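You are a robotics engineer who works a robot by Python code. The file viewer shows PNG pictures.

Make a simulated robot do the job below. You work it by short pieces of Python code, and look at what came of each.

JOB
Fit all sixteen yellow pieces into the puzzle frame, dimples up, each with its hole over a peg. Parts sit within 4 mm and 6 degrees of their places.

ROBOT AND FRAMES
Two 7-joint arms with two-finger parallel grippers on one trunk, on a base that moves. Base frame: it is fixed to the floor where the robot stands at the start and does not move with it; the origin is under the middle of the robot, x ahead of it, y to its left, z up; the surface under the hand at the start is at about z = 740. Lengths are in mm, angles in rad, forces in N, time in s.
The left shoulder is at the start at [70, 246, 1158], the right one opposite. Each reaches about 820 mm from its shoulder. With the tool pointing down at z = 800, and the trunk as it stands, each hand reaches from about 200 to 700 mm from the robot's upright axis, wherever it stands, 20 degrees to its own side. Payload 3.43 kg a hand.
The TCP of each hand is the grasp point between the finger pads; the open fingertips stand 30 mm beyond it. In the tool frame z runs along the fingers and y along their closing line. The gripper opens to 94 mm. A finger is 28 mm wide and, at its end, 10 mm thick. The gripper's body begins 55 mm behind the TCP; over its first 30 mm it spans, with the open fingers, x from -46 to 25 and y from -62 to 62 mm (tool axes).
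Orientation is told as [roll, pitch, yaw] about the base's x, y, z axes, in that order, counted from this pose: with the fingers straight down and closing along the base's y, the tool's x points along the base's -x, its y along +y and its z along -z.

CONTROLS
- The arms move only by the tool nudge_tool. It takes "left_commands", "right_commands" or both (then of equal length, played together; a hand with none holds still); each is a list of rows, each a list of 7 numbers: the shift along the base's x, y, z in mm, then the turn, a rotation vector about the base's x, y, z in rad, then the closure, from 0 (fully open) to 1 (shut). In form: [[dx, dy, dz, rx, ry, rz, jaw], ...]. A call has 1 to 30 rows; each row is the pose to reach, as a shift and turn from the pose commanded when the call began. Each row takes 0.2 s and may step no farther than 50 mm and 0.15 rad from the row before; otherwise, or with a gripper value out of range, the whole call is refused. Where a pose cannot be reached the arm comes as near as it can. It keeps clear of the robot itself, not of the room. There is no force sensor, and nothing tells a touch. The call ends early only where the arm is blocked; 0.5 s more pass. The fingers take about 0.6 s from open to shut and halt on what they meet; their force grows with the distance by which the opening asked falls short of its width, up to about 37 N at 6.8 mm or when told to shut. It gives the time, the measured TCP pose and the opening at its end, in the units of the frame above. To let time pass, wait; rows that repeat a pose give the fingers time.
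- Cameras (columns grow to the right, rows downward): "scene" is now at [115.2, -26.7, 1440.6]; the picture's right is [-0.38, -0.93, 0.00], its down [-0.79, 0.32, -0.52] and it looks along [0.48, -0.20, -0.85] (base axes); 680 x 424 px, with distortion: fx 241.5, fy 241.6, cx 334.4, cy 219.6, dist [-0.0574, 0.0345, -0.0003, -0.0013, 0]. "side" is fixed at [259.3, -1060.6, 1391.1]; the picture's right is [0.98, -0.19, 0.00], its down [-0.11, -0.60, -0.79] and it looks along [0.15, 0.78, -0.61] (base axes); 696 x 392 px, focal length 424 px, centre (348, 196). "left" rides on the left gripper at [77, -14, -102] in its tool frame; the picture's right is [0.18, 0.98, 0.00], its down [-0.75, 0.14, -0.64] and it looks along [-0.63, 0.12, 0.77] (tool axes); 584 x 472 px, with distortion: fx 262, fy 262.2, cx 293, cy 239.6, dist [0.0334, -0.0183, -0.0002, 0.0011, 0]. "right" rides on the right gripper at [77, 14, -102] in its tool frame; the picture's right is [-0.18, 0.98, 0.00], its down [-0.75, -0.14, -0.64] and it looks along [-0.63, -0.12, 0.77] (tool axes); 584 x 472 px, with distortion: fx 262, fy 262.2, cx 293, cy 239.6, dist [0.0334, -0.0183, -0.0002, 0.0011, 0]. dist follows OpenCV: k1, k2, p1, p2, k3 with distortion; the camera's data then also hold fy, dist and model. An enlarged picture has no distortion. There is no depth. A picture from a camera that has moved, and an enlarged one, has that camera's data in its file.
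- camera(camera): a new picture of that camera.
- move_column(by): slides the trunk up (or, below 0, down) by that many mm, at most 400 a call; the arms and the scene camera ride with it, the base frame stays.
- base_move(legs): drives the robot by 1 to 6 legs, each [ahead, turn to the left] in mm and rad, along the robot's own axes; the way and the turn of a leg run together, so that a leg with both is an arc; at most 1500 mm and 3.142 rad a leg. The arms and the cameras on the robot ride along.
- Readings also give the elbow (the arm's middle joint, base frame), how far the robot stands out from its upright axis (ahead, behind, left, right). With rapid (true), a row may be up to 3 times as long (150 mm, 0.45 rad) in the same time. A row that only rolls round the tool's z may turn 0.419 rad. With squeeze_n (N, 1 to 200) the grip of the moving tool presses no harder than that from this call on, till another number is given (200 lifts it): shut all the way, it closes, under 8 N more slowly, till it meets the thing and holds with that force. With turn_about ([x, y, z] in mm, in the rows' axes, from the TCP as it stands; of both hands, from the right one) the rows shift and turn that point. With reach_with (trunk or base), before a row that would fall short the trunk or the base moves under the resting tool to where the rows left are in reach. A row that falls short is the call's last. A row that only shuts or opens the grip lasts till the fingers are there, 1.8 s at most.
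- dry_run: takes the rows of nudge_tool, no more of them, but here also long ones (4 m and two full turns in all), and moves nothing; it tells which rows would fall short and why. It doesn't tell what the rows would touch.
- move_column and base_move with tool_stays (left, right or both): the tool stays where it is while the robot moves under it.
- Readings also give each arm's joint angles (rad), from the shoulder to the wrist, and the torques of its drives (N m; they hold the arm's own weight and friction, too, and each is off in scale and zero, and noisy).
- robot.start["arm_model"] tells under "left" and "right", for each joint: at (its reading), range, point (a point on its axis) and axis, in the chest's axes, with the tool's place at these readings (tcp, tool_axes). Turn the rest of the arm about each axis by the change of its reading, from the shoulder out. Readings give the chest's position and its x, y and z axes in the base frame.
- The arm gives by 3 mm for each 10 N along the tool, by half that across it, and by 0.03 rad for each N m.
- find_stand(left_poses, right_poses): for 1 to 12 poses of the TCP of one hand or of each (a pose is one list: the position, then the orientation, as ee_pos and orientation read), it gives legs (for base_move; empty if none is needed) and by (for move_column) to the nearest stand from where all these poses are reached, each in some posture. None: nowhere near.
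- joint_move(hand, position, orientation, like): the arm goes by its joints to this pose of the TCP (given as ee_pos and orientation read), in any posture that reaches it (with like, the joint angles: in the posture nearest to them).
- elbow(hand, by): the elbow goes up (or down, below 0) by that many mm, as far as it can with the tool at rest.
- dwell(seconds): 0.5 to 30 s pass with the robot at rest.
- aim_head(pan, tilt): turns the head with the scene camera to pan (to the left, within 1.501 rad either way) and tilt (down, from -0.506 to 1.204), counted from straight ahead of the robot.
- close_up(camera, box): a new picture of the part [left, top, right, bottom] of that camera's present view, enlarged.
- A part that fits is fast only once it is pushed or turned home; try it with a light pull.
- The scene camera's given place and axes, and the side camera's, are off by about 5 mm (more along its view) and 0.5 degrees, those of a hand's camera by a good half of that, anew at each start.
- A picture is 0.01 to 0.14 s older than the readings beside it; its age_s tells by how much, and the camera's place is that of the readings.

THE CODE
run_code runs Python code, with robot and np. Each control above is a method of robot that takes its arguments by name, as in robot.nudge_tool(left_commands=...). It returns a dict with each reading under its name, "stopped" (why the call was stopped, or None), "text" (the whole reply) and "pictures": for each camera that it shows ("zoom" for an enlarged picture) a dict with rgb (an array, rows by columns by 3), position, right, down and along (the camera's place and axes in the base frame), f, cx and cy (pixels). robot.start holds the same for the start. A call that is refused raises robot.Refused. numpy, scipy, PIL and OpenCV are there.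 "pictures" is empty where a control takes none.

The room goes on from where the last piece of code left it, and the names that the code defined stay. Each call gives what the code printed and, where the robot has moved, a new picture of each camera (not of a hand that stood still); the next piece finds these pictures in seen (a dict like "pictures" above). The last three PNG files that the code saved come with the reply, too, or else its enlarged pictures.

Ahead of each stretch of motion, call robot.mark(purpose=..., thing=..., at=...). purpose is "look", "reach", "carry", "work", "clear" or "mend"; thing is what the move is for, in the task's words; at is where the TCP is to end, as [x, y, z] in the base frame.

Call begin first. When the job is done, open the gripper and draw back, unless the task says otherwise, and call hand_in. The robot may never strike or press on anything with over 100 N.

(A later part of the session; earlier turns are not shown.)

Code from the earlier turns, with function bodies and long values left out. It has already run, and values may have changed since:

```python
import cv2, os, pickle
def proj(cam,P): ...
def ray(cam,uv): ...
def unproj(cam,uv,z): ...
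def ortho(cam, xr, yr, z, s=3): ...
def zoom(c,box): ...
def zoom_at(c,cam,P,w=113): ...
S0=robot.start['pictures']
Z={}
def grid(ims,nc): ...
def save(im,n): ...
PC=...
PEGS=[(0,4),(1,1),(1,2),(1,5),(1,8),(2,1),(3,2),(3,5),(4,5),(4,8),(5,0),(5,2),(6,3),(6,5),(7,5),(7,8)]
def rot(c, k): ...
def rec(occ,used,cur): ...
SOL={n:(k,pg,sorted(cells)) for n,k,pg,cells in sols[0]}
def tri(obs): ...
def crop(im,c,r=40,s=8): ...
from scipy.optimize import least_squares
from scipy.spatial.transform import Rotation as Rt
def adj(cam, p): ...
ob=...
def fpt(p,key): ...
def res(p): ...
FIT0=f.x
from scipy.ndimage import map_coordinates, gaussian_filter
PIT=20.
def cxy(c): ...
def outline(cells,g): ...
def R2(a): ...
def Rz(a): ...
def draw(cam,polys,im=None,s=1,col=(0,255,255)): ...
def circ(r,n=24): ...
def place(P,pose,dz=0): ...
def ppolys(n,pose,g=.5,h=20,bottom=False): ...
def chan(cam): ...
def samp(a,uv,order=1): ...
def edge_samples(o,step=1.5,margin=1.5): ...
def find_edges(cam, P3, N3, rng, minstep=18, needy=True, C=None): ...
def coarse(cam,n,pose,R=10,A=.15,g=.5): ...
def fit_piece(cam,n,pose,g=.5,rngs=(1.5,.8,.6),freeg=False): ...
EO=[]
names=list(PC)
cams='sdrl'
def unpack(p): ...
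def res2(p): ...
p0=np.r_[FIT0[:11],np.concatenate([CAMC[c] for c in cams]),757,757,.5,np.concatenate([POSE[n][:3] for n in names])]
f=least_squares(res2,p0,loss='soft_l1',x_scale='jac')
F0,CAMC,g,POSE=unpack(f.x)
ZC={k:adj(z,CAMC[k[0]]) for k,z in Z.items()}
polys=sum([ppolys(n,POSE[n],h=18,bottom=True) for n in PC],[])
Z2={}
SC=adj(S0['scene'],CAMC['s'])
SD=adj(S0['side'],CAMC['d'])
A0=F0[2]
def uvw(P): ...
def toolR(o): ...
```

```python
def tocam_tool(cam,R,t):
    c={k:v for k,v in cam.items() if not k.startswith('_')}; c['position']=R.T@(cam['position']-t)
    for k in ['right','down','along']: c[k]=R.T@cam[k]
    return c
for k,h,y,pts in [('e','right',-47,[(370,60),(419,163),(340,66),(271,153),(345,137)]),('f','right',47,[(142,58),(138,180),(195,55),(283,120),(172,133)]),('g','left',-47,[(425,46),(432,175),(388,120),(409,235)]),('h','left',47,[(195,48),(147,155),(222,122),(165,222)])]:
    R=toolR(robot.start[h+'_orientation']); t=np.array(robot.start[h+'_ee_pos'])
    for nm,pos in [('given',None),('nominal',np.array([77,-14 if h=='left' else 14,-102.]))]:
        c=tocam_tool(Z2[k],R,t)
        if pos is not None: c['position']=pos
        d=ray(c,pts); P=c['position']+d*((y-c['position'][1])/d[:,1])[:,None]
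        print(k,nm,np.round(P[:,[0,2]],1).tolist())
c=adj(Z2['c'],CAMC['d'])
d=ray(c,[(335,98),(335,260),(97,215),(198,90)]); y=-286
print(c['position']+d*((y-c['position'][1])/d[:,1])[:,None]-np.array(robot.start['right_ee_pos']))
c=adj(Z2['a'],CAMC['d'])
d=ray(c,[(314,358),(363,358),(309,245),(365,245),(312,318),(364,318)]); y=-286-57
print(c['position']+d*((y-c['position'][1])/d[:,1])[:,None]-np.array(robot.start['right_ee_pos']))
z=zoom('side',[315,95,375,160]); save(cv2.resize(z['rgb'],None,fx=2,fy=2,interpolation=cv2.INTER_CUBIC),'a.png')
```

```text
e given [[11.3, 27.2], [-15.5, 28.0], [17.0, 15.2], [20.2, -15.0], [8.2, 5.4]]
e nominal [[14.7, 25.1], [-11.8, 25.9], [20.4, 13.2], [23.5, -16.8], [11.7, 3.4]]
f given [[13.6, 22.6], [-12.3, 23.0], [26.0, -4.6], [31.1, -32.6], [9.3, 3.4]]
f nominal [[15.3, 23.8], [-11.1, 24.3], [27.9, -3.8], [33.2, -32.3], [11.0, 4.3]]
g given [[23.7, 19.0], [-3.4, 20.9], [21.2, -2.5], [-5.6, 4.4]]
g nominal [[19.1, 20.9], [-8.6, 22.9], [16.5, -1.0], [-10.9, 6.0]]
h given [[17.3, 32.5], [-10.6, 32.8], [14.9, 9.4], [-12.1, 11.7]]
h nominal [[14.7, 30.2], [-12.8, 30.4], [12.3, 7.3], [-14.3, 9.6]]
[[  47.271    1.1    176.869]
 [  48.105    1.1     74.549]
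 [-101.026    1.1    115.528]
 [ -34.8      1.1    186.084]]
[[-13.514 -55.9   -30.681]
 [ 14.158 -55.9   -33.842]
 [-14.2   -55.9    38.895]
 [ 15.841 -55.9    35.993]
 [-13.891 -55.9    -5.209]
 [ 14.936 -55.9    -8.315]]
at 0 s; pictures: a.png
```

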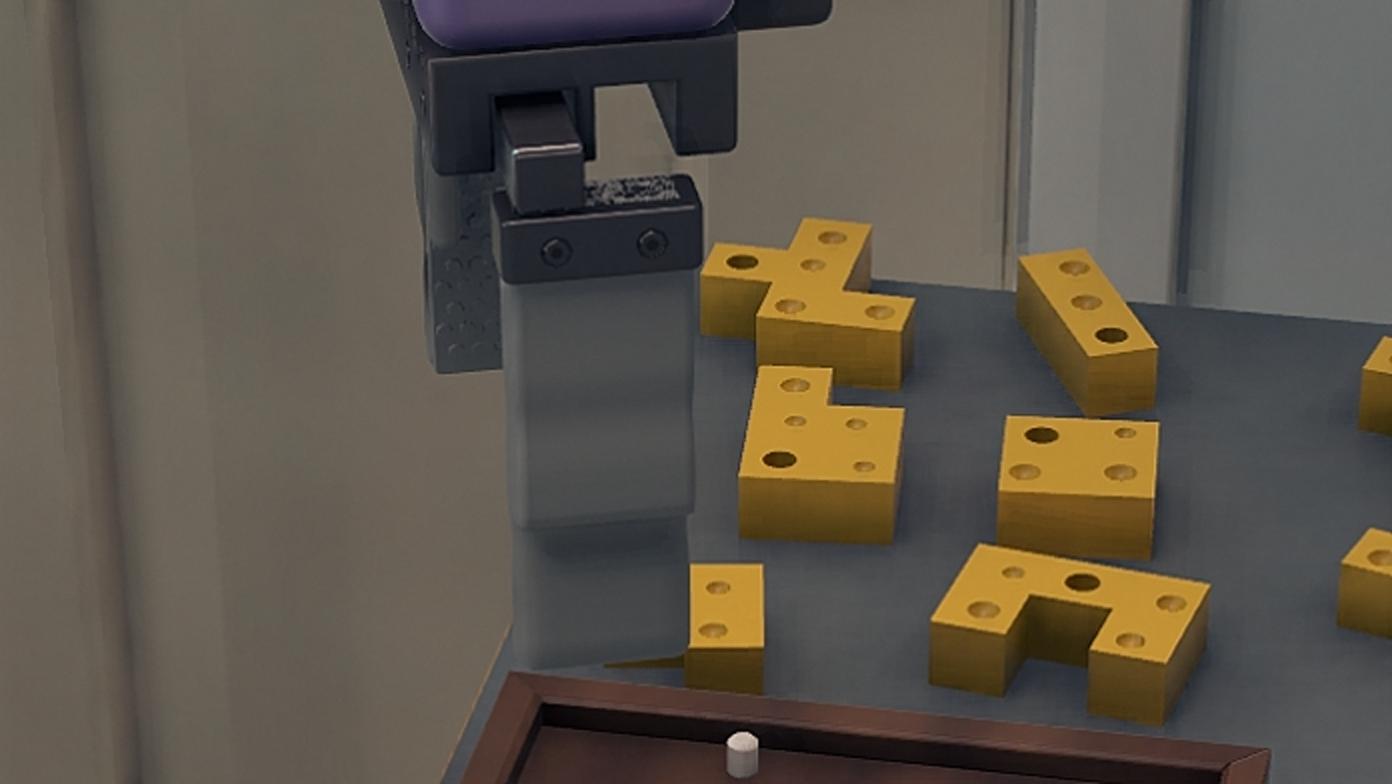

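```python
def rect(x0,x1,y0,y1): return np.array([[x0,y0],[x1,y0],[x1,y1],[x0,y1]],float)
def sep(a,b):
    best=-1e9
    for p,q in ((a,b),(b,a)):
        for i in range(len(p)):
            t=p[(i+1)%len(p)]-p[i]; nn=np.array([t[1],-t[0]])/np.linalg.norm(t)
            best=max(best,((q-p[i])@nn).min())
    return best
def cellrects(n,pose): return [place(rect(-9.5,9.5,-9.5,9.5)+cxy(c),pose)[:,:2] for c in PC[n]]
# table coordinates: u away from the robot, v to the left
FC=F0[:2]@R2(A0)
TP={n:np.r_[POSE[n][:2]@R2(A0),POSE[n][2]-A0,0] for n in PC}
def goal_local(n): k,pg,_=SOL[n]; return np.array([(3.5-pg[0])*PIT,(4-pg[1])*PIT,k*np.pi/2,0])
def wrap(a): return (a+np.pi)%(2*np.pi)-np.pi
def grips(n):
    out=[]
    for j in range(4):   # hand yaw relative to the piece; hand frame: x ahead (camera behind), y closing
        C=np.array([np.round(cxy(c)@R2(j*np.pi/2)) for c in PC[n]]); com=C.mean(0)
        for s in np.arange(-60,60.1,1):
            ov=np.minimum(C[:,0]+9.5,s+14)-np.maximum(C[:,0]-9.5,s-14)
            near=ov>-2.5
            if not near.any(): continue
            hi=C[near,1].max(); lo=C[near,1].min()
            xs=np.arange(s-14,s+14.01,.5)
            a=np.array([any(abs(x-c[0])<=10 and c[1]==hi for c in C) for x in xs]); b=np.array([any(abs(x-c[0])<=10 and c[1]==lo for c in C) for x in xs])
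            both=(a&b).sum()*.5
            if both<13: continue
            cen=xs[a&b].mean()
            out.append(dict(j=j,c=R2(j*np.pi/2)@np.array([s,(hi+lo)/2]),w=hi-lo+19,both=both,off=abs(cen-com[0]),offc=abs(cen-s),s=s))
    return out
def fingers(g,pose,op):
    a=pose[2]+g['j']*np.pi/2; c=R2(pose[2])@g['c']+pose[:2]; h=g['w']/2
    return [r@R2(a).T+c for r in (rect(-14,14,h,h+op+11),rect(-14,14,-h-op-11,-h))],c,a
GR={}
for n in PC:
    L=[]
    for g in grips(n):
        fp,c,a=fingers(g,TP[n],5); a=wrap(a)
        body=np.vstack([rect(-25,48,-62,62),rect(-103,-50,-38,38),circ(52)])@R2(a).T+c
        if body[:,0].max()>762: continue
        fq,c2,a2=fingers(g,goal_local(n),3); a2=wrap(a2)
        if a>1.75: a-=2*np.pi
        if a2>1.75: a2-=2*np.pi
        g['pick']=a; g['put']=a2; g['pc']=c; g['qc']=c2
        g['needgone']=sum(1<<i for i,m in enumerate(names) if m!=n and min(sep(f,r) for f in fp for r in cellrects(m,TP[m]))<2)
        if min(sep(f,rect(-90,90,-100,100)+FC) for f in fp)<2: continue
        g['block']=sum(1<<i for i,m in enumerate(names) if m!=n and min(sep(f,r) for f in fq for r in cellrects(m,goal_local(m)))<2.5)
        yc=lambda a: max(0,a-1.0)*.35+max(0,-a-1.9)*.35+.03*abs(a)
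        g['cost']=yc(a)+yc(a2)+.03*abs(a-a2)+.012*g['off']+.02*max(0,19-g['both'])+.01*g['offc']+.003*max(0,body[:,0].max()-745)
        L.append(g)
    best={}
    for g in L:
        key=(g['needgone'],g['block'])
        if key not in best or g['cost']<best[key]['cost']: best[key]=g
    GR[n]=list(best.values())
N=1<<16; S=np.arange(N); step=[]
for i,n in enumerate(names):
    cs=np.array([g['cost']+np.where(S&g['block'],1.,0)+np.where((~S)&g['needgone'],99,0) for g in GR[n]])
    step.append((cs.min(0),cs.argmin(0)))
def solve(step):
    V=np.full(N,1e9); V[N-1]=0; ch=np.zeros(N,int); pc=np.array([bin(s).count('1') for s in range(N)])
    for k in range(15,-1,-1):
        s=S[pc==k]; c=np.array([np.where(s>>i&1,1e9,step[i][0][s]+V[s|(1<<i)]) for i in range(16)]); V[s]=c.min(0); ch[s]=c.argmin(0)
    return V,ch
V,ch=solve(step); s=0; print(V[0])
while s!=N-1:
    i=ch[s]; n=names[i]; g=GR[n][step[i][1][s]]
    print(n,'DROP' if s&g['block'] else 'free','w',g['w'],'both',g['both'],'off %.0f'%g['off'],'pick %.2f put %.2f'%(g['pick'],g['put']),np.round(g['pc']),np.round(g['qc']),'blk',[m for k,m in enumerate(names) if g['block']>>k&1],'gone',[m for k,m in enumerate(names) if g['needgone']>>k&1],'%.2f'%g['cost'])
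    s|=1<<i
```

```text
5.998232417174167
I free w 59.0 both 20.5 off 5 pick -0.30 put -1.57 [602.  43.] [-50.  80.] blk ['A', 'E', 'M'] gone [] 0.15
J free w 19.0 both 28.5 off 0 pick -1.10 put 1.57 [486. 333.] [-70. -40.] blk ['D', 'G'] gone [] 0.36
G free w 59.0 both 15.5 off 2 pick -0.03 put 0.00 [710. -23.] [-39. -20.] blk ['B', 'D', 'O'] gone [] 0.22
D free w 59.0 both 18.5 off 13 pick -0.29 put -1.57 [622. 202.] [-50. -86.] blk ['P'] gone [] 0.31
K free w 39.0 both 28.5 off 0 pick 0.10 put -1.57 [495. 250.] [40. 30.] blk ['C', 'F', 'H', 'M'] gone [] 0.10
F free w 59.0 both 17.5 off 10 pick -1.58 put 0.00 [688.  36.] [77. 60.] blk ['H'] gone [] 0.31
E free w 39.0 both 18.5 off 5 pick -0.02 put 0.00 [693. 110.] [ 4. 70.] blk ['M'] gone ['F'] 0.12
H free w 39.0 both 17.5 off 8 pick -0.43 put 1.57 [629. -38.] [60. -7.] blk ['C', 'L'] gone [] 0.50
O free w 39.0 both 17.5 off 12 pick 0.19 put -1.57 [391. 175.] [-40.  27.] blk ['A', 'M'] gone [] 0.33
P free w 39.0 both 18.5 off 13 pick 0.29 put -1.57 [ 590. -460.] [ 20. -54.] blk ['B', 'L', 'N'] gone [] 0.33
N free w 59.0 both 18.5 off 7 pick 0.10 put 0.00 [425. 254.] [ 56. -60.] blk ['L'] gone [] 0.15
A free w 59.0 both 18.5 off 1 pick -0.35 put -1.57 [678. 322.] [-50.  46.] blk ['M'] gone [] 0.17
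L free w 59.0 both 28.5 off 0 pick -1.72 put -1.57 [504. 180.] [ 50. -28.] blk ['B', 'C'] gone [] 0.10
C free w 59.0 both 17.5 off 2 pick 1.36 put 0.00 [591. 306.] [3. 0.] blk ['B', 'M'] gone [] 0.31
B DROP w 59.0 both 20.5 off 0 pick -0.19 put 0.00 [696. 228.] [-10. -40.] blk ['C', 'D', 'G', 'P'] gone [] 0.04
M DROP w 39.0 both 18.5 off 5 pick 1.54 put -1.57 [402. 344.] [ 0. 34.] blk ['A', 'C', 'K', 'O'] gone [] 0.50
at 0 s; pictures: none, as the robot has not moved
```

```python
AM=robot.start['arm_model']
def fk(h,q):
    m=AM[h]; R=np.eye(3); t=np.zeros(3); pts=[];axs=[]
    for i in range(7):
        p=R@np.array(m['point'][i])+t; a=R@np.array(m['axis'][i]); a/=np.linalg.norm(a); pts.append(p); axs.append(a)
        Ri=Rt.from_rotvec(a*(q[i]-m['at'][i])).as_matrix(); R=Ri@R; t=Ri@(t-p)+p
    return R@np.array(m['tcp'])+t, R@np.array(m['tool_axes']).T, np.array(pts),np.array(axs)
def ik(h,p,R,q0,it=60):
    q=np.array(q0,float); rg=np.array(AM[h]['range']); qn=np.array(AM[h]['at'])
    for _ in range(it):
        pp,RR,pts,axs=fk(h,q); e=np.r_[(p-pp)/300,Rt.from_matrix(R@RR.T).as_rotvec()]
        if np.linalg.norm(e)<1e-4: break
        J=np.vstack([np.cross(axs,pp-pts).T/300,axs.T])
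        w=np.clip(np.minimum(q-rg[:,0],rg[:,1]-q)/.3,.02,1)
        dq=w*((J*w).T@np.linalg.solve((J*w)@(J*w).T+1e-4*np.eye(6),e)); dq*=min(1,.25/np.abs(dq).max())
        q=np.clip(q+dq,rg[:,0],rg[:,1])
    return q,np.linalg.norm(e)*300,np.minimum(q-rg[:,0],rg[:,1]-q)
DOWN=np.diag([-1.,1,-1])
def test(base,hd,cz,plan):
    for n,h,g in plan:
        line=n
        for c,a,z in ((g['pc'],g['pick'],780),(g['pc'],g['pick'],840),(g['qc']+FC,g['put'],795),(g['qc']+FC,g['put'],840)):
            p=np.r_[(c-base)@R2(hd),z-cz]; q=np.array(AM[h]['at']); p0=np.array(AM[h]['tcp'])
            for t in np.linspace(.2,1,5): q,e,m=ik(h,p0+(p-p0)*t,Rz((a-hd)*t)@DOWN,q)
            line+=' | e%.0f j%d m%.2f q4 %.2f q7 %.2f'%(e,m.argmin()+1,m.min(),q[3],q[6])
        print(line)
s=0; plan=[]
while s!=N-1:
    i=ch[s]; n=names[i]; plan.append((n,'right' if n=='P' else 'left',GR[n][step[i][1][s]])); s|=1<<i
test(np.array([88,7]),-.22,1157,plan); print()
test(np.array([80,5]),-.30,1157,plan)
```

```text
I | e0 j2 m0.26 q4 1.62 q7 0.40 | e0 j2 m0.29 q4 1.72 q7 0.42 | e0 j2 m0.07 q4 2.34 q7 -0.31 | e0 j4 m0.09 q4 2.42 q7 -0.29
J | e0 j4 m0.35 q4 2.16 q7 -0.58 | e0 j4 m0.24 q4 2.27 q7 -0.58 | e16 j2 m0.00 q4 2.11 q7 3.00 | e0 j2 m0.01 q4 2.19 q7 2.88
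G | e0 j2 m0.19 q4 0.87 q7 0.76 | e0 j2 m0.20 q4 1.01 q7 0.77 | e0 j2 m0.00 q4 2.10 q7 1.25 | e0 j2 m0.03 q4 2.17 q7 0.96
D | e0 j2 m0.63 q4 1.72 q7 0.12 | e0 j2 m0.63 q4 1.82 q7 0.15 | e0 j2 m0.01 q4 1.94 q7 0.13 | e0 j2 m0.06 q4 2.01 q7 -0.00
K | e0 j4 m0.33 q4 2.19 q7 0.25 | e0 j4 m0.22 q4 2.30 q7 0.28 | e0 j2 m0.30 q4 1.99 q7 -0.35 | e0 j2 m0.38 q4 2.06 q7 -0.35
F | e0 j2 m0.49 q4 1.20 q7 -0.63 | e0 j2 m0.53 q4 1.31 q7 -0.60 | e0 j2 m0.24 q4 1.92 q7 0.56 | e0 j2 m0.27 q4 1.99 q7 0.58
E | e0 j2 m0.43 q4 1.31 q7 0.49 | e0 j2 m0.43 q4 1.41 q7 0.51 | e0 j2 m0.19 q4 2.17 q7 0.55 | e0 j2 m0.22 q4 2.25 q7 0.58
H | e0 j2 m0.16 q4 1.31 q7 0.46 | e0 j2 m0.18 q4 1.41 q7 0.47 | e0 j2 m0.03 q4 1.85 q7 2.11 | e0 j2 m0.03 q4 1.92 q7 2.09
O | e0 j4 m0.05 q4 2.46 q7 0.44 | e42 j4 m0.00 q4 2.51 q7 1.30 | e0 j2 m0.07 q4 2.21 q7 -0.21 | e0 j2 m0.19 q4 2.29 q7 -0.22
P | e0 j2 m0.81 q4 1.10 q7 -0.18 | e0 j2 m0.83 q4 1.22 q7 -0.14 | e0 j2 m0.01 q4 1.63 q7 2.68 | e0 j2 m0.01 q4 1.70 q7 2.57
N | e0 j4 m0.12 q4 2.39 q7 0.20 | e3 j4 m0.00 q4 2.51 q7 0.29 | e0 j2 m0.04 q4 1.73 q7 0.96 | e0 j2 m0.06 q4 1.80 q7 0.92
A | e0 j2 m0.93 q4 1.43 q7 -0.13 | e0 j1 m0.76 q4 1.53 q7 -0.09 | e0 j2 m0.05 q4 2.28 q7 -0.24 | e0 j4 m0.16 q4 2.36 q7 -0.24
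L | e0 j4 m0.37 q4 2.15 q7 -0.62 | e0 j4 m0.26 q4 2.25 q7 -0.63 | e0 j2 m0.23 q4 1.83 q7 -0.29 | e0 j2 m0.29 q4 1.90 q7 -0.29
C | e0 j2 m0.68 q4 1.82 q7 1.03 | e0 j4 m0.59 q4 1.92 q7 1.08 | e0 j2 m0.05 q4 2.04 q7 0.80 | e0 j2 m0.09 q4 2.11 q7 0.77
B | e0 j2 m0.70 q4 1.37 q7 0.15 | e0 j2 m0.70 q4 1.48 q7 0.18 | e0 j2 m0.01 q4 1.98 q7 1.12 | e0 j2 m0.03 q4 2.05 q7 0.98
M | e0 j4 m0.13 q4 2.38 q7 0.75 | e0 j4 m0.01 q4 2.50 q7 0.79 | e0 j2 m0.20 q4 2.12 q7 -0.29 | e0 j2 m0.30 q4 2.19 q7 -0.30

I | e0 j2 m0.34 q4 1.68 q7 0.38 | e0 j2 m0.37 q4 1.78 q7 0.40 | e0 j2 m0.10 q4 2.38 q7 -0.33 | e0 j4 m0.05 q4 2.47 q7 -0.31
J | e0 j4 m0.34 q4 2.18 q7 -0.60 | e0 j4 m0.23 q4 2.28 q7 -0.61 | e7 j2 m0.00 q4 2.17 q7 3.00 | e0 j2 m0.01 q4 2.24 q7 2.62
G | e0 j2 m0.28 q4 0.99 q7 0.72 | e0 j2 m0.29 q4 1.11 q7 0.73 | e0 j2 m0.02 q4 2.15 q7 0.91 | e0 j2 m0.06 q4 2.23 q7 0.84
D | e0 j2 m0.72 q4 1.76 q7 0.10 | e0 j4 m0.65 q4 1.86 q7 0.13 | e0 j2 m0.03 q4 2.00 q7 0.06 | e0 j2 m0.10 q4 2.07 q7 -0.04
K | e0 j4 m0.30 q4 2.21 q7 0.22 | e0 j4 m0.19 q4 2.32 q7 0.25 | e0 j2 m0.36 q4 2.05 q7 -0.36 | e0 j4 m0.39 q4 2.12 q7 -0.35
F | e0 j2 m0.59 q4 1.28 q7 -0.64 | e0 j2 m0.62 q4 1.39 q7 -0.60 | e0 j2 m0.33 q4 1.98 q7 0.53 | e0 j2 m0.34 q4 2.05 q7 0.55
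E | e0 j2 m0.52 q4 1.37 q7 0.46 | e0 j2 m0.52 q4 1.48 q7 0.48 | e0 j2 m0.26 q4 2.22 q7 0.52 | e0 j4 m0.21 q4 2.30 q7 0.55
H | e0 j2 m0.23 q4 1.39 q7 0.43 | e0 j2 m0.26 q4 1.49 q7 0.44 | e0 j2 m0.05 q4 1.91 q7 1.89 | e0 j2 m0.05 q4 1.98 q7 1.93
O | e0 j4 m0.02 q4 2.50 q7 0.41 | e60 j4 m0.00 q4 2.51 q7 1.51 | e0 j2 m0.10 q4 2.26 q7 -0.23 | e0 j4 m0.17 q4 2.34 q7 -0.23
P | e0 j2 m0.68 q4 0.90 q7 -0.17 | e0 j2 m0.71 q4 1.04 q7 -0.14 | e0 j2 m0.01 q4 1.50 q7 2.73 | e0 j2 m0.01 q4 1.57 q7 2.65
N | e0 j4 m0.10 q4 2.42 q7 0.17 | e14 j4 m0.00 q4 2.51 q7 0.49 | e0 j2 m0.07 q4 1.79 q7 0.85 | e0 j2 m0.10 q4 1.86 q7 0.84
A | e0 j1 m0.90 q4 1.46 q7 -0.15 | e0 j1 m0.70 q4 1.56 q7 -0.11 | e0 j2 m0.08 q4 2.32 q7 -0.26 | e0 j4 m0.11 q4 2.41 q7 -0.24
L | e0 j4 m0.33 q4 2.18 q7 -0.64 | e0 j4 m0.22 q4 2.29 q7 -0.64 | e0 j2 m0.29 q4 1.89 q7 -0.30 | e0 j2 m0.36 q4 1.96 q7 -0.29
C | e0 j4 m0.66 q4 1.85 q7 0.99 | e0 j4 m0.57 q4 1.95 q7 1.04 | e0 j2 m0.11 q4 2.09 q7 0.71 | e0 j2 m0.14 q4 2.17 q7 0.72
B | e0 j2 m0.80 q4 1.42 q7 0.12 | e0 j2 m0.79 q4 1.52 q7 0.16 | e0 j2 m0.03 q4 2.03 q7 0.92 | e0 j2 m0.07 q4 2.10 q7 0.87
M | e0 j4 m0.13 q4 2.38 q7 0.72 | e0 j4 m0.01 q4 2.51 q7 0.75 | e0 j2 m0.24 q4 2.17 q7 -0.30 | e0 j4 m0.27 q4 2.25 q7 -0.30
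at 0 s; pictures: none, as the robot has not moved
```

```python
BASE=np.array([2.4,1.7])@R2(A0)
HD={'right':-A0,'left':-0.40}
def reachq(h,c,a,z,cz=1157):
    hd=HD[h]; p=np.r_[(c-BASE)@R2(hd),z-cz]; q=np.array(AM[h]['at']); p0=np.array(AM[h]['tcp'])
    for t in np.linspace(.25,1,4): q,e,m=ik(h,p0+(p-p0)*t,Rz((a-hd)*t)@DOWN,q,30)
    return q,e,m
memo={}
def pcost(h,c,a):
    key=(h,int(c[0]//25),int(c[1]//25),round(a,2))
    if key not in memo:
        cost=0
        for z in (785,830):
            q,e,m=reachq(h,c,a,z)
            cost+=(50 if e>1 else 0)+max(0,.15-m[:6].min())*2+max(0,.6-m[6])*1.0+max(0,.75-q[3])*.5
        memo[key]=cost+.03*abs(a-HD[h])
    return memo[key]
G2={}
for h in ['right','left']:
  for n in PC:
    if (h=='right' and n not in 'PGHIF') or (h=='left' and n=='P'): G2[h,n]=[]; continue
    best={}
    for g in grips(n):
        fp,c,a=fingers(g,TP[n],5); a=wrap(a)
        body=np.vstack([rect(-25,48,-62,62),rect(-103,-50,-38,38),circ(52)])@R2(a).T+c
        if body[:,0].max()>762: continue
        if min(sep(f,rect(-90,90,-100,100)+FC) for f in fp)<2: continue
        fq,c2,a2=fingers(g,goal_local(n),3); a2=wrap(a2+1e-6)
        ng=sum(1<<i for i,m in enumerate(names) if m!=n and np.linalg.norm(TP[m][:2]-c)<130 and min(sep(f,r) for f in fp for r in cellrects(m,TP[m]))<2)
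        bl=sum(1<<i for i,m in enumerate(names) if m!=n and min(sep(f,r) for f in fq for r in cellrects(m,goal_local(m)))<2.5)
        for aa in (a,a-2*np.pi*np.sign(a)):
          for bb in (a2,a2-2*np.pi*np.sign(a2)):
            if abs(aa)>3.5 or abs(bb)>3.5 or abs(aa-bb)>3.9: continue
            cost=pcost(h,c,aa)+pcost(h,c2+FC,bb)+.04*abs(aa-bb)+.012*g['off']+.02*max(0,19-g['both'])+.01*g['offc']+.006*max(0,body[:,0].max()-745)
            if (ng,bl) not in best or cost<best[ng,bl]['cost']: best[ng,bl]=dict(g,cost=cost,pick=aa,put=bb,pc=c,qc=c2,needgone=ng,block=bl,h=h)
    G2[h,n]=list(best.values())
def steps(h):
    st=[]
    for n in names:
        if not G2[h,n]: st.append((np.full(N,1e6),np.zeros(N,int))); continue
        cs=np.array([g['cost']+np.where(S&g['block'],1.,0)+np.where((~S)&g['needgone'],99,0) for g in G2[h,n]]); st.append((cs.min(0),cs.argmin(0)))
    return st
stL=steps('left'); stR=steps('right'); VL,chL=solve(stL)
import itertools
cands=[]
for k in range(1,6):
    for o in itertools.permutations('PGHIF',k):
        if 'P' not in o: continue
        s=0;c=0
        for n in o: i=names.index(n); c+=stR[i][0][s]; s|=1<<i
        cands.append((c+VL[s],o))
cands.sort(); print([(round(c,2),''.join(o)) for c,o in cands[:15]])
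def mkplan(o):
    s=0; pl=[]
    while s!=N-1:
        if len(pl)<len(o): n=o[len(pl)]; i=names.index(n); g=G2['right',n][stR[i][1][s]]
        else: i=chL[s]; n=names[i]; g=G2['left',n][stL[i][1][s]]
        g=dict(g,n=n,drop=bool(s&g['block'])); pl.append(g)
        print(n,g['h'],'DROP' if g['drop'] else 'free','w',g['w'],'both',g['both'],'off %.0f'%g['off'],'pick %.2f put %.2f'%(g['pick'],g['put']),np.round(g['pc']),np.round(g['qc']),'blk',''.join(m for k,m in enumerate(names) if g['block']>>k&1),'gone',''.join(m for k,m in enumerate(names) if g['needgone']>>k&1),'%.2f'%g['cost'])
        s|=1<<i
    return pl
PLAN=mkplan(cands[0][1])
```

```text
[(np.float64(5.47), 'P'), (np.float64(5.57), 'FHP'), (np.float64(5.57), 'FPH'), (np.float64(5.57), 'PFH'), (np.float64(5.58), 'IP'), (np.float64(5.58), 'PI'), (np.float64(5.61), 'FP'), (np.float64(5.61), 'PF'), (np.float64(5.65), 'HP'), (np.float64(5.65), 'PH'), (np.float64(5.67), 'FHIP'), (np.float64(5.67), 'FHPI'), (np.float64(5.67), 'FIHP'), (np.float64(5.67), 'FIPH'), (np.float64(5.67), 'FPHI')]
P right free w 39.0 both 28.5 off 0 pick 1.86 put 0.00 [ 607. -461.] [ 14. -70.] blk BL gone  0.13
I left free w 39.0 both 20.5 off 0 pick 1.27 put 0.00 [612.  40.] [-50.  70.] blk AM gone  0.11
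K left free w 39.0 both 28.5 off 0 pick 0.10 put -1.57 [495. 250.] [40. 30.] blk CFHM gone  0.12
F left free w 59.0 both 17.5 off 10 pick -1.58 put 0.00 [688.  36.] [77. 60.] blk H gone  0.34
H left free w 39.0 both 17.5 off 8 pick -0.43 put 1.57 [629. -38.] [60. -7.] blk CL gone  0.37
N left free w 59.0 both 18.5 off 7 pick 0.10 put 0.00 [425. 254.] [ 56. -60.] blk L gone  0.18
O left free w 39.0 both 20.5 off 0 pick 1.76 put 0.00 [410. 169.] [-50.  10.] blk AGJ gone  0.19
A left free w 59.0 both 18.5 off 1 pick -0.35 put -1.57 [678. 322.] [-50.  46.] blk M gone  0.16
J left free w 19.0 both 28.5 off 0 pick 2.04 put -1.57 [486. 333.] [-70. -40.] blk DG gone  0.25
L left free w 59.0 both 28.5 off 0 pick -1.72 put -1.57 [504. 180.] [ 50. -28.] blk BC gone  0.08
C left free w 59.0 both 17.5 off 2 pick 1.36 put 0.00 [591. 306.] [3. 0.] blk BM gone  0.22
B left free w 19.0 both 18.5 off 21 pick -0.19 put 0.00 [667. 214.] [-36. -60.] blk DG gone  0.44
D left free w 59.0 both 18.5 off 1 pick -1.86 put -3.14 [598. 215.] [-44. -60.] blk G gone  0.25
G left DROP w 19.0 both 18.5 off 16 pick -0.03 put 0.00 [693. -23.] [-56. -20.] blk DJO gone  0.28
E left free w 39.0 both 18.5 off 5 pick -0.02 put 0.00 [693. 110.] [ 4. 70.] blk M gone F 0.15
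M left DROP w 59.0 both 20.5 off 0 pick -0.03 put -3.14 [411. 338.] [-10.  40.] blk CEGIO gone  0.22
at 0 s; pictures: none, as the robot has not moved
```

```python
src=r'''
def T4(R,t): T=np.eye(4); T[:3,:3]=R; T[:3,3]=t; return T
def inv(T): return T4(T[:3,:3].T,-T[:3,:3].T@T[:3,3])
def ap(T,P): return P@T[:3,:3].T+T[:3,3]
def dT(p): return T4(Rt.from_rotvec(p[3:6]).as_matrix(),p[:3])
def T2(x,y,a,z): return T4(Rz(a),[x,y,z])
def lg(T): return np.r_[T[:3,3],Rt.from_matrix(T[:3,:3]).as_rotvec()]
def yawof(T): return np.arctan2(T[1,0]-T[0,1],T[0,0]+T[1,1])
def camT(c):
    R=np.c_[c['right'],c['down'],c['along']]; U,_,V=np.linalg.svd(R); return T4(U@V,c['position'])
def withT(c,T):
    d=dict(c); d['position']=T[:3,3]; d['right'],d['down'],d['along']=T[:3,0],T[:3,1],T[:3,2]; return d
def pc(c,Pc): return np.stack([c['f']*Pc[...,0]/Pc[...,2]+c['cx'],c['f']*Pc[...,1]/Pc[...,2]+c['cy']],-1)
def prep(c):
    if '_Y' in c: return c
    im=c['rgb'].astype(np.float32)
    c['_Y']=gaussian_filter(im[...,0]+0.5*im[...,1]-0.9*im[...,2],0.7)
    c['_B']=gaussian_filter(im[...,2]+.5*im[...,1],0.7)
    c['_W']=gaussian_filter((im[...,0]-im[...,2])/(im.sum(2)+30)*600,1.0)
    hsv=cv2.cvtColor(c['rgb'],cv2.COLOR_RGB2HSV)
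    c['_y']=((hsv[...,0]>=13)&(hsv[...,0]<=30)&(hsv[...,1]>115)&(hsv[...,2]>80)).astype(np.float32)
    return c
GAP=0.5; HGT=18.; PEG=dict(r=3.5,h=8.,c=1.2); RIM=dict(m=10.,h=8.,b=-12.)
def piece_feats(n,hole=True):
    P,Nn=edge_samples(outline(PC[n],GAP),1.5,1.8)
    if hole: c=circ(1,16); P=np.vstack([P,c*4.5]); Nn=np.vstack([Nn,-c])
    return np.c_[P,np.zeros(len(P))],np.c_[-Nn[:,1],Nn[:,0],np.zeros(len(P))],np.c_[Nn,np.zeros(len(P))]
def piece_boxes(n,T,pad=0): return [(T,np.r_[cxy(c)-9.5-pad,-HGT],np.r_[cxy(c)+9.5+pad,pad]) for c in PC[n]]
def hidden(C,P,boxes):
    h=np.zeros(len(P),bool)
    for T,lo,hi in boxes:
        Ti=inv(T); o=ap(Ti,C); d=ap(Ti,P)-o; d=np.where(np.abs(d)<1e-9,1e-9,d)
        t1=(lo-o)/d; t2=(hi-o)/d; a=np.minimum(t1,t2).max(1); b=np.maximum(t1,t2).min(1)
        h|=(a<b)&(b>0)&(a<1-.004)
    return h
def hand_boxes(Tt,w):
    B=[(Tt,np.array([-48,-64,-100.]),np.array([27,64,-39.]))]
    for s in (1,-1):
        for y1,z0,z1,x in ((12.5,0,31.5,15.5),(18,-60,6,17)):
            ys=sorted([s*(w/2-1.5),s*(w/2+y1)]); B.append((Tt,np.array([-x,ys[0],z0]),np.array([x,ys[1],z1])))
    return B
def measure(tiles,Pc,Tc,Nc,ch,rng,minstep,needy):
    # points, tangents, outward normals in camera axes; returns normalised line (n,d), weight mask
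    x=Pc[:,:2]/Pc[:,2:]; e=Pc+.1*Tc; t=e[:,:2]/e[:,2:]-x; t/=np.linalg.norm(t,axis=1)[:,None]; nn=np.c_[t[:,1],-t[:,0]]
    e=Pc+.1*Nc; nn*=np.sign(((e[:,:2]/e[:,2:]-x)*nn).sum(1))[:,None]
    sc=np.full((len(tiles),len(x)),-1.)
    for i,c in enumerate(tiles):
        uv=x*c['f']+[c['cx'],c['cy']]; H,W=c['rgb'].shape[:2]; m=np.minimum(np.minimum(uv[:,0],W-uv[:,0]),np.minimum(uv[:,1],H-uv[:,1]))
        sc[i]=np.where((m>rng*c['f']/Pc[:,2]+7)&(Pc[:,2]>20),c['f']+m*.01,-1)
    bi=sc.argmax(0); ok=sc.max(0)>0; off=np.zeros(len(x))
    for i,c in enumerate(tiles):
        I=np.where(ok&(bi==i))[0]
        if not len(I): continue
        prep(c); rp=rng*c['f']/Pc[I,2]; M=np.ceil(rp.max())+4; ts=np.arange(-M,M+.01,.25); k=4
        uv=(x[I]*c['f']+[c['cx'],c['cy']])[:,None]+ts[None,:,None]*nn[I][:,None]
        v=np.nan_to_num(sum(samp(c[ch],uv+s*t[I][:,None]) for s in (-1.5,0,1.5))/3)
        g=np.zeros_like(v); g[:,k:-k]=v[:,:-2*k]-v[:,2*k:]
        s=g*(np.abs(ts)[None]<=rp[:,None]+.5)
        if needy:
            y=np.nan_to_num(samp(c['_y'],uv)); yin=np.zeros_like(y); yin[:,10:]=y[:,:-10]; s=s*(yin>.5)
        j=s.argmax(1); gm=s[np.arange(len(I)),j]; good=gm>minstep
        w=np.clip(g-.5*gm[:,None],0,None)*(np.abs(ts[None]-ts[j][:,None])<=2.5)
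        good&=(g[np.arange(len(I)),np.clip(j+1,0,len(ts)-1)]<=gm)&(g[np.arange(len(I)),np.clip(j-1,0,len(ts)-1)]<=gm)
        off[I]=(w*ts).sum(1)/(w.sum(1)+1e-9)/c['f']; ok[I]=good
    return nn,(nn*x).sum(1)+off,ok
def peg_feats(pg,C,pr=None):
    pr=pr or PEG; r,h,cf=pr['r'],pr['h'],pr['c']
    c=np.array([(3.5-pg[0])*PIT,(4-pg[1])*PIT]); d=c-C[:2]; D=np.linalg.norm(d); a0=np.arctan2(d[1],d[0]); tn=D/(C[2]-h)
    P=[];Tn=[];Nn=[];K=[]
    for a in np.linspace(-np.pi,np.pi,24,endpoint=False):
        e=np.array([np.cos(a+a0),np.sin(a+a0),0]); co=np.cos(a)
        if co>0: k=1 if co*tn>1 else 0
        else: k=2
        rr,z=[(r,h-cf),(r-cf,h),(r,0)][k]
        P.append(np.r_[c,z]+rr*e); Tn.append([-e[1],e[0],0]); Nn.append(e); K.append(k)
    if tn>.25:
        for s in (1,-1):
            a=a0+s*(np.pi/2+np.arcsin(min(r/D,1))); e=np.array([np.cos(a),np.sin(a),0])
            for z in (2,3.5,5): P.append(np.r_[c,z]+r*e); Tn.append([0,0,1]); Nn.append(e); K.append(3)
    return np.array(P),np.array(Tn,float),np.array(Nn),np.array(K)
def rim_feats(C):
    P=[];Tn=[];Nn=[];K=[]
    for k,(e,a,b) in enumerate((([1,0],80,90),([0,1],90,80),([-1,0],80,90),([0,-1],90,80))):
        e=np.array(e,float); t=np.array([-e[1],e[0]]); far=C[:2]@e<a+RIM['m']-3; near=C[:2]@e>a+RIM['m']+8
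        if not far: continue
        for s in np.arange(-b-6,b+6.1,3):
            P.append(np.r_[e*(a+RIM['m'])+t*s,RIM['h']]); Tn.append(np.r_[t,0]); Nn.append(np.r_[e,0]); K.append(k)
    return np.array(P),np.array(Tn),np.array(Nn),np.array(K)
def lres(Pc,nn,d): return ((Pc[:,:2]/Pc[:,2:]*nn).sum(1)-d)*Pc[:,2]
def tiles_for(cam,Pc=None,z=2.4):
    W,H={'scene':(680,424),'side':(696,392)}.get(cam,(584,472)); w,h=W/z,H/z
    l,t,r,b=Pc; l=max(l,0);t=max(t,0);r=min(r,W);b=min(b,H)
    nx=max(1,int(np.ceil((r-l-14)/(w-14)))); ny=max(1,int(np.ceil((b-t-14)/(h-14)))); out=[]
    for y in (np.linspace(t,b-h,ny) if ny>1 else [(t+b-h)/2]):
        for x in (np.linspace(l,r-w,nx) if nx>1 else [(l+r-w)/2]):
            x=min(max(x,0),W-w); y=min(max(y,0),H-h); out.append(zoom(cam,[x,y,x+w,y+h]))
    return out
def bbox(cam,Pc,m=8):
    f,cx,cy={'scene':(241.5,334.4,219.6),'side':(423.8,348,196)}.get(cam,(262,293,239.6))
    Pc=Pc[Pc[:,2]>20]; uv=Pc[:,:2]/Pc[:,2:]*f+[cx,cy]; return [*(uv.min(0)-m),*(uv.max(0)+m)]
'''
open('lib1.py','w').write(src); exec(src)
TWP=T2(F0[0],F0[1],A0,751.9)
def fit_frame_only(tiles,Tpc,rngs=(2.5,1.2,.7,.5),boxes=()):
    for rng in rngs:
        C=Tpc[:3,3]; F=[peg_feats(pg,C) for pg in PEGS]; P,Tn,Nn,K=[np.concatenate([f[i] for f in F]) for i in range(4)]
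        Ti=inv(Tpc); nn,d,ok=measure(tiles,ap(Ti,P),Tn@Ti[:3,:3].T,Nn@Ti[:3,:3].T,'_B',rng,12,False); ok&=~hidden(C,P,boxes)
        f=least_squares(lambda p: np.r_[lres(ap(Ti@dT(p),P[ok]),nn[ok],d[ok])/.1,p[3:5]/.01],np.zeros(6),loss='soft_l1',x_scale=[1,1,1,.01,.01,.01]); Tpc=inv(Ti@dT(f.x))
    r=f.fun[:-2]*.1
    print('pegs',ok.sum(),'rms',r.std(),[ (k,round(float(np.median(r[K[ok]==k])),3),int((K[ok]==k).sum())) for k in range(4) if (K[ok]==k).any()])
    P,Tn,Nn,K=rim_feats(Tpc[:3,3]); Ti=inv(Tpc); nn,d,ok=measure(tiles,ap(Ti,P),Tn@Ti[:3,:3].T,Nn@Ti[:3,:3].T,'_W',1.5,8,False); ok&=~hidden(Tpc[:3,3],P,boxes)
    r=lres(ap(Ti,P),nn,d); print('rim',[(k,round(float(np.median(r[ok&(K==k)])),2),round(float(np.std(r[ok&(K==k)])),2),int((ok&(K==k)).sum())) for k in range(4) if (ok&(K==k)).any()])
    return Tpc
CORN=np.array([[x,y,z] for x in (-92,92) for y in (-102,102) for z in (8,)],float)
def show(tiles,Tcp,pts,n='a.png',nc=2,s=1):
    ims=[]
    for c in tiles:
        im=cv2.resize(c['rgb'],None,fx=s,fy=s,interpolation=cv2.INTER_CUBIC).copy()
        for P,col in pts:
            for u in pc(c,ap(Tcp,P))*s-.5:
                if np.abs(u).max()<5000: cv2.circle(im,tuple(np.round(u*16).astype(int).tolist()),10,col,-1,cv2.LINE_AA,4)
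        ims.append(im)
    save(grid(ims,nc),n)
TS={}
for cam,cc in (('right','r'),('scene','s'),('side','d')):
    Tpc=inv(TWP)@camT(adj(S0[cam],CAMC[cc])); tl=tiles_for(cam,bbox(cam,ap(inv(Tpc),CORN)),z=4 if cam=='right' else 6)
    Tt=inv(TWP)@T4(toolR(robot.start['right_orientation']),robot.start['right_ee_pos'])
    T=fit_frame_only(tl,Tpc,boxes=hand_boxes(Tt,94)); print(cam,len(tl),lg(T@inv(Tpc))); TS[cam]=(tl,T)
    show(tl,inv(T),[(np.vstack([peg_feats(pg,T[:3,3])[0] for pg in PEGS]),(0,255,0)),(rim_feats(T[:3,3])[0],(0,255,255))],cam+'.png',s=1 if cam=='right' else 2,nc=2 if cam=='right' else 1)
```

```text
pegs 331 rms 0.14586822026595153 [(0, -0.117, 138), (2, -0.145, 125), (3, 0.06, 68)]
rim [(0, 0.12, 0.03, 31), (1, 0.43, 0.11, 44)]
right 4 [-0.294 -0.498 -0.508  0.005 -0.006 -0.001]
pegs 466 rms 0.21067452158507874 [(0, 0.032, 208), (2, 0.001, 163), (3, 0.221, 95)]
rim [(0, 0.12, 0.06, 65), (1, -0.36, 0.04, 58), (3, -0.23, 0.06, 58)]
scene 1 [-0.605 -0.073  0.911 -0.001 -0.     0.   ]
pegs 476 rms 0.16916665089364197 [(0, -0.008, 102), (1, -0.118, 106), (2, -0.184, 172), (3, -0.06, 96)]
rim [(1, 0.59, 0.04, 49), (2, 0.12, 0.02, 65)]
side 2 [ 0.194 -0.8    0.109  0.002 -0.    -0.   ]
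at 0 s; pictures: right.png, scene.png, side.png
```

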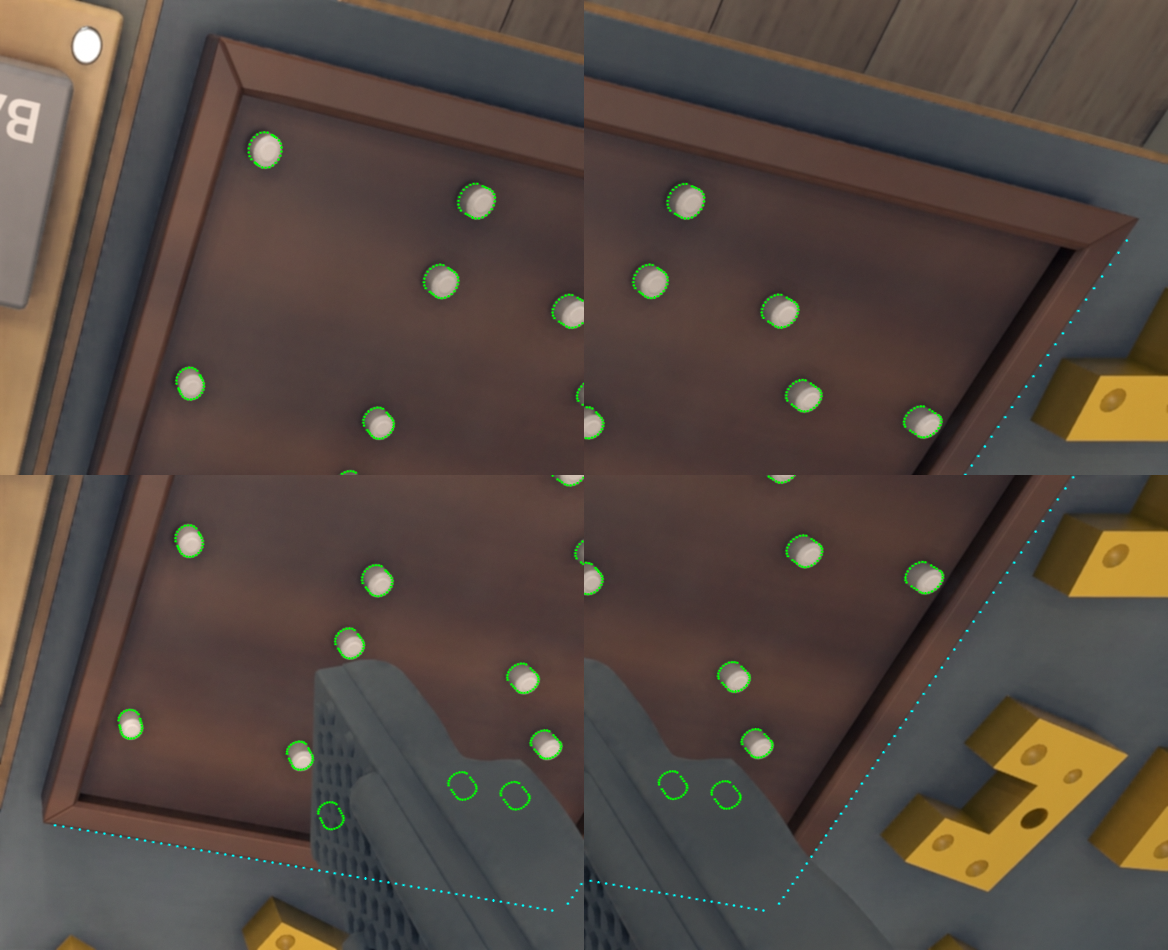

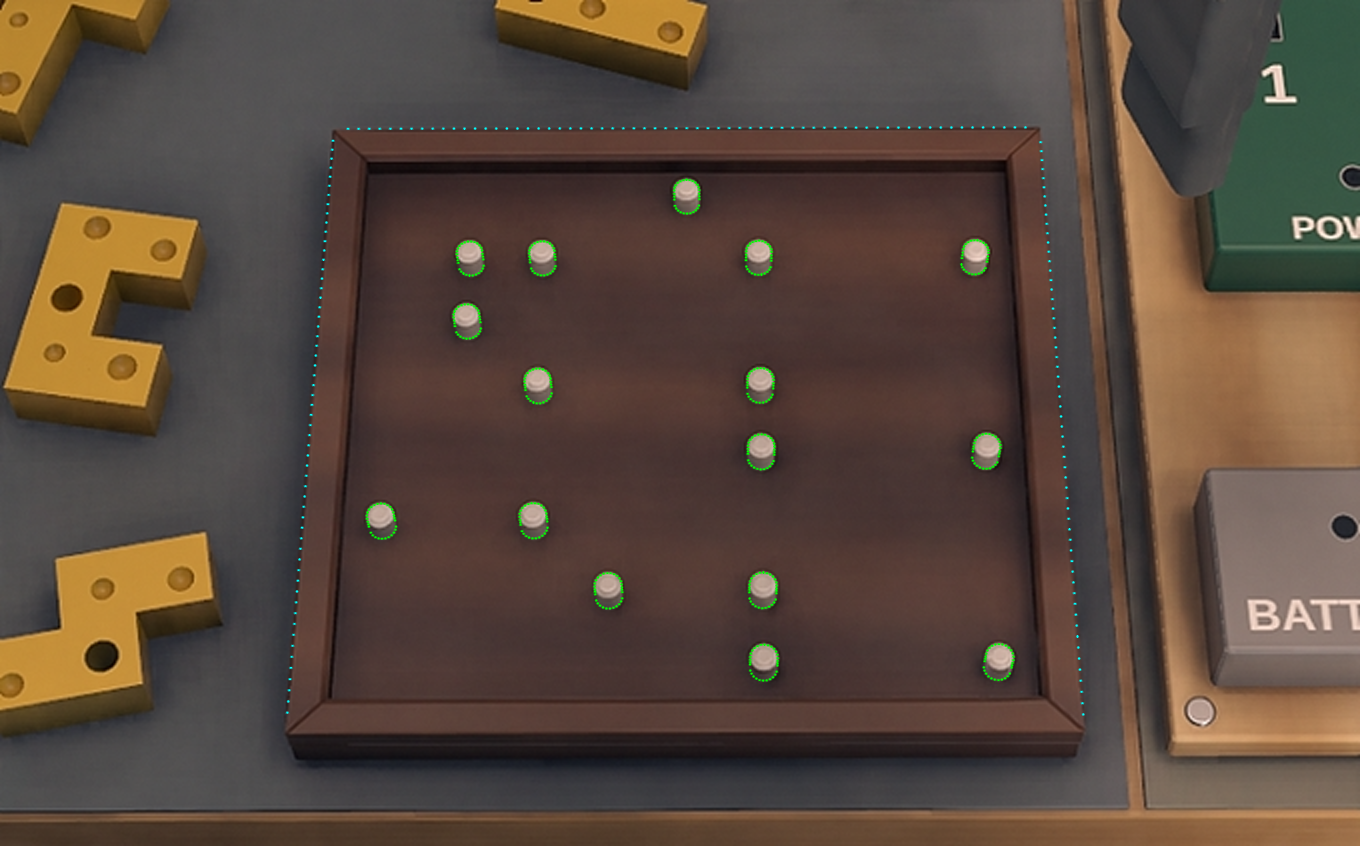

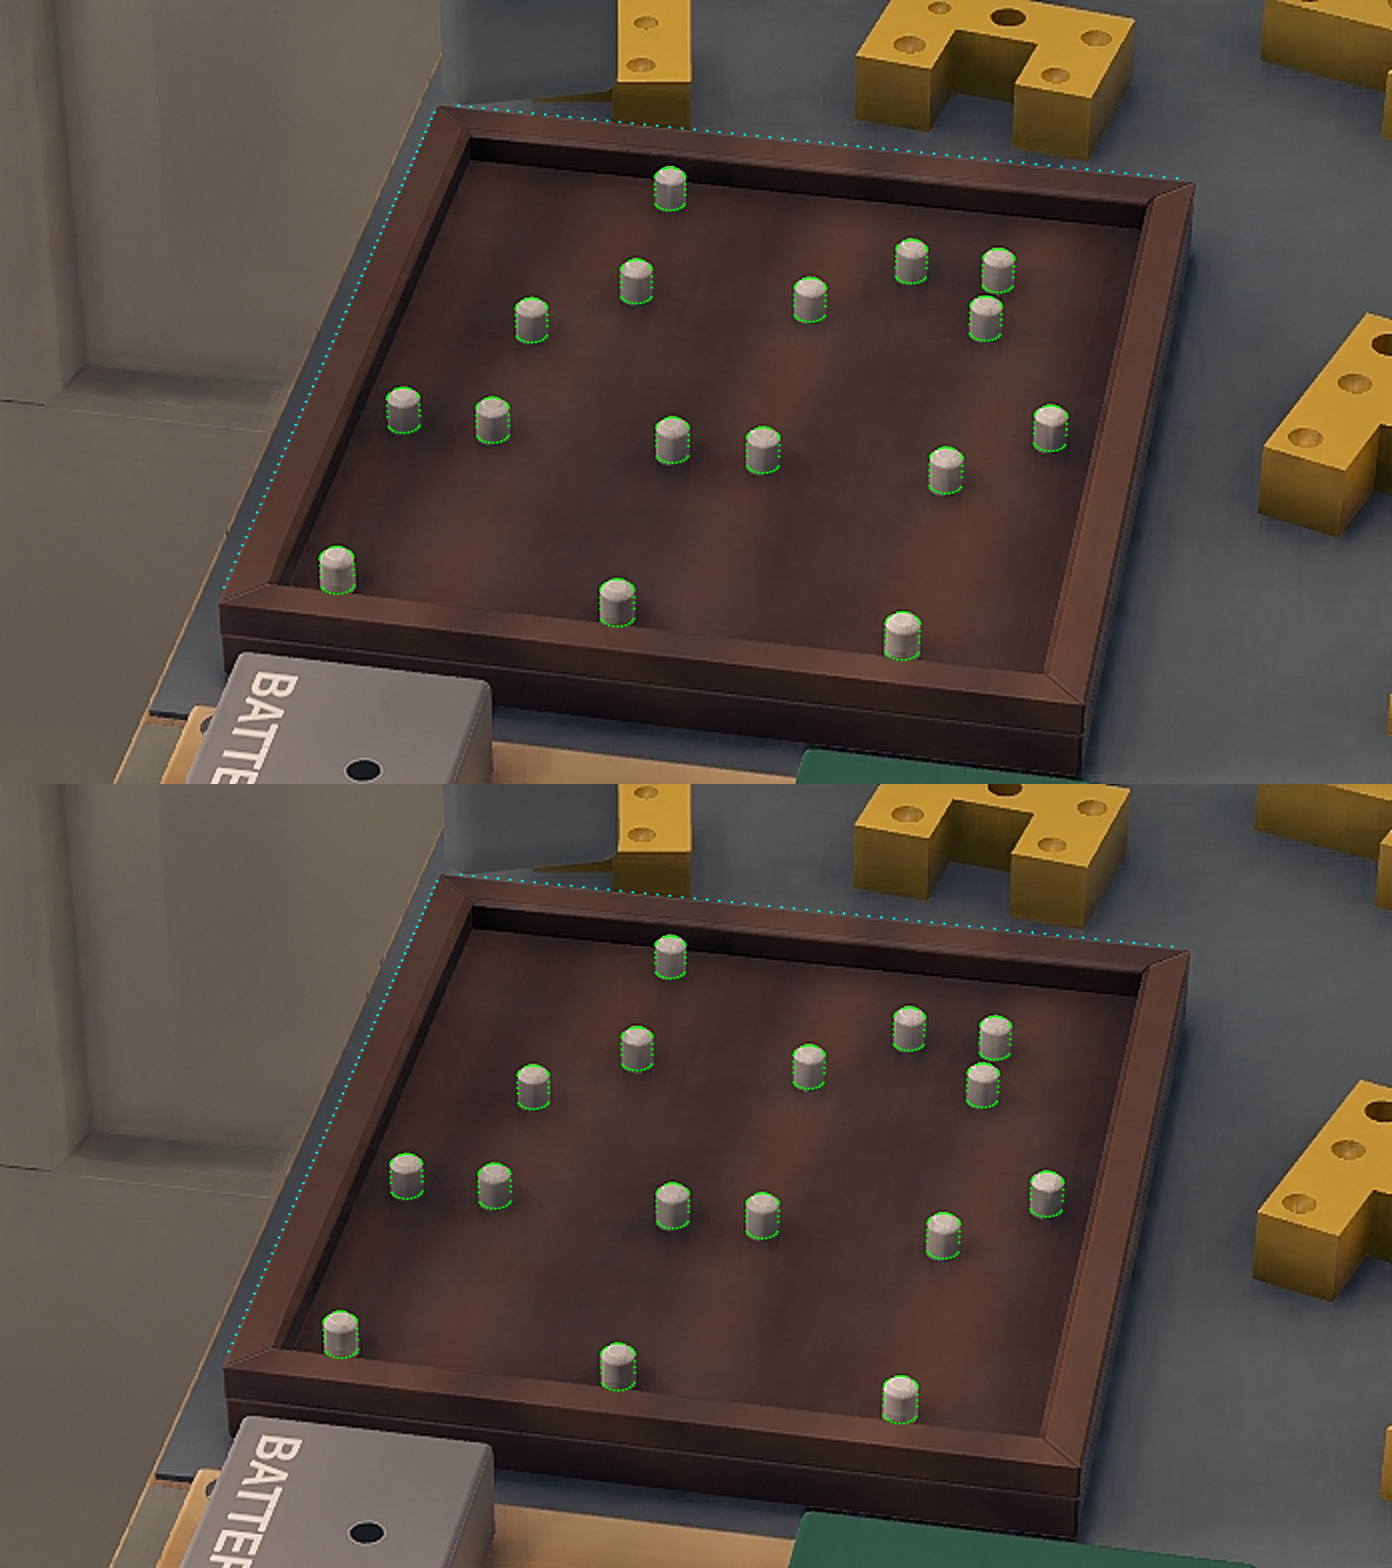

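```python
src=r'''
def jaw(w): return float(np.clip(1-w/94.,0,1))
def trap(n,r=2.):
    v=np.minimum(1,np.minimum(np.arange(n)+.7,n-.3-np.arange(n))/(r+.2)); return np.cumsum(v)/v.sum()
def rows_of(h,path):
    T0=CMD[h]; return [[*map(float,T[:3,3]-T0[:3,3]),*map(float,Rt.from_matrix(T[:3,:3]@T0[:3,:3].T).as_rotvec()),float(j)] for T,j in path]
def blend(Ta,Tb,s,dyaw=None):
    if dyaw is None: dyaw=wrap(yawof(T4(Tb[:3,:3]@Ta[:3,:3].T,[0,0,0])))
    rest=Rt.from_matrix(Tb[:3,:3]@(Rz(dyaw)@Ta[:3,:3]).T).as_rotvec()
    return T4(Rt.from_rotvec(rest*s).as_matrix()@Rz(dyaw*s)@Ta[:3,:3],Ta[:3,3]+(Tb[:3,3]-Ta[:3,3])*s)
def arc(h,Tb,dyaw,j0,j1,zc,up=(),down=(),vmax=42,Ta=None):
    # up: heights over the start, taken straight; down: heights over the end, taken straight; between them an arch up to zc
    Ta=CMD[h] if Ta is None else Ta; za=Ta[2,3]+(up[-1] if len(up) else 0); zb=Tb[2,3]+(down[0] if len(down) else 0)
    for n in range(3,60):
        s=trap(n); path=[]
        for d in up: T=Ta.copy(); T[2,3]+=d; path.append((T,j0))
        for i,x in enumerate(s):
            T=blend(Ta,Tb,x,dyaw); t=(i+1)/n; z=za+(zb-za)*x
            if zc is not None:
                k=max(1.,min(3.,n/2)); a=np.sin(np.pi/2*min(1,(i+1)/k)); b=np.sin(np.pi/2*min(1,(n-1-i)/k))
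                z=min(za+(zc-za)*a if zc>za else 1e9, zb+(zc-zb)*b if zc>zb else 1e9, max(zc,z))
            T[2,3]=z; path.append((T,j0+(j1-j0)*min(1,x*1.4)))
        for d in down[1:]: T=Tb.copy(); T[2,3]+=d; path.append((T,j1))
        Ts=[Ta]+[p[0] for p in path]
        if max(np.linalg.norm(a[:3,3]-b[:3,3]) for a,b in zip(Ts,Ts[1:]))<=vmax and max(Rt.from_matrix(a[:3,:3]@b[:3,:3].T).magnitude() for a,b in zip(Ts,Ts[1:]))<=.148: return path
def readT(r,h): return T4(toolR(r[h+'_orientation']),r[h+'_ee_pos'])
def go(h,path,**kw):
    global LAST
    for i in range(0,len(path),30):
        p=path[i:i+30]; r=robot.nudge_tool(**{h+'_commands':rows_of(h,p)},**kw); LAST=r
        if r['stopped']: print('STOPPED',r['stopped'],r['text']); raise RuntimeError('stopped')
        CMD[h]=p[-1][0].copy(); JAW[h]=p[-1][1]
    T=readT(r,h); e=np.r_[T[:3,3]-CMD[h][:3,3],Rt.from_matrix(T[:3,:3]@CMD[h][:3,:3].T).as_rotvec()]
    print('t %.1f rows %d'%(r['t'],len(path)),'at',r[h+'_ee_pos'],'read-cmd',np.round(e,3),'w',r[h+'_grip_width'],'q',r[h+'_joint angles'])
    if 'short' in r['text']: print(r['text'])
    return r
def dry(h,path): 
    r=robot.dry_run(**{h+'_commands':rows_of(h,path[:30])}); print('dry:',r['text'][:600]); return r
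def toolT(p,yaw): return T4(Rz(yaw)@DOWN,p)
'''
open('lib2.py','w').write(src); exec(src)
CMD={h:toolT(robot.start[h+'_ee_pos'],0) for h in ('left','right')}; JAW={'left':0.,'right':0.}
gP=PLAN[0]; print(gP)
c=R2(POSE['P'][2])@gP['c']+POSE['P'][:2]; yaw=gP['pick']+A0
path=arc('right',toolT([*c,815],yaw),yaw,0,jaw(57),None,down=(30,10,0))
for T,j in path: print(np.round(T[:3,3]),uvw(T[:3,3]),round(j,2))
r=dry('right',path)
```

```text
{'j': 1, 'c': array([-10.,  24.]), 'w': np.float64(39.0), 'both': np.float64(28.5), 'off': np.float64(0.0), 'offc': np.float64(0.0), 's': np.float64(24.0), 'cost': np.float64(0.13013188221894292), 'pick': np.float64(1.8590278888420428), 'put': np.float64(1.0000000010279564e-06), 'pc': array([ 607.19 , -461.358]), 'qc': array([ 14., -70.]), 'needgone': 0, 'block': 2050, 'h': 'right', 'n': 'P', 'drop': False}
[ 370. -299.  978.] [[ 454.  -141.   978.2]] 0.02
[ 372. -326.  968.] [[ 466.  -166.1  967.8]] 0.06
[ 374. -362.  954.] [[ 481.5 -198.6  954.3]] 0.11
[ 377. -398.  941.] [[ 497.1 -231.   940.8]] 0.17
[ 379. -434.  927.] [[ 512.6 -263.5  927.3]] 0.22
[ 382. -470.  914.] [[ 528.1 -296.   913.8]] 0.28
[ 384. -506.  900.] [[ 543.7 -328.5  900.2]] 0.33
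[ 387. -542.  887.] [[ 559.2 -361.   886.7]] 0.38
[ 389. -578.  873.] [[ 574.7 -393.4  873.2]] 0.39
[ 391. -614.  860.] [[ 590.2 -425.9  859.7]] 0.39
[ 393. -641.  849.] [[ 602.2 -451.   849.3]] 0.39
[ 394. -653.  845.] [[ 607.2 -461.4  845. ]] 0.39
[ 394. -653.  825.] [[ 607.2 -461.4  825. ]] 0.39
[ 394. -653.  815.] [[ 607.2 -461.4  815. ]] 0.39
dry: every row is in reach
at 0 s; pictures: scene, side
```

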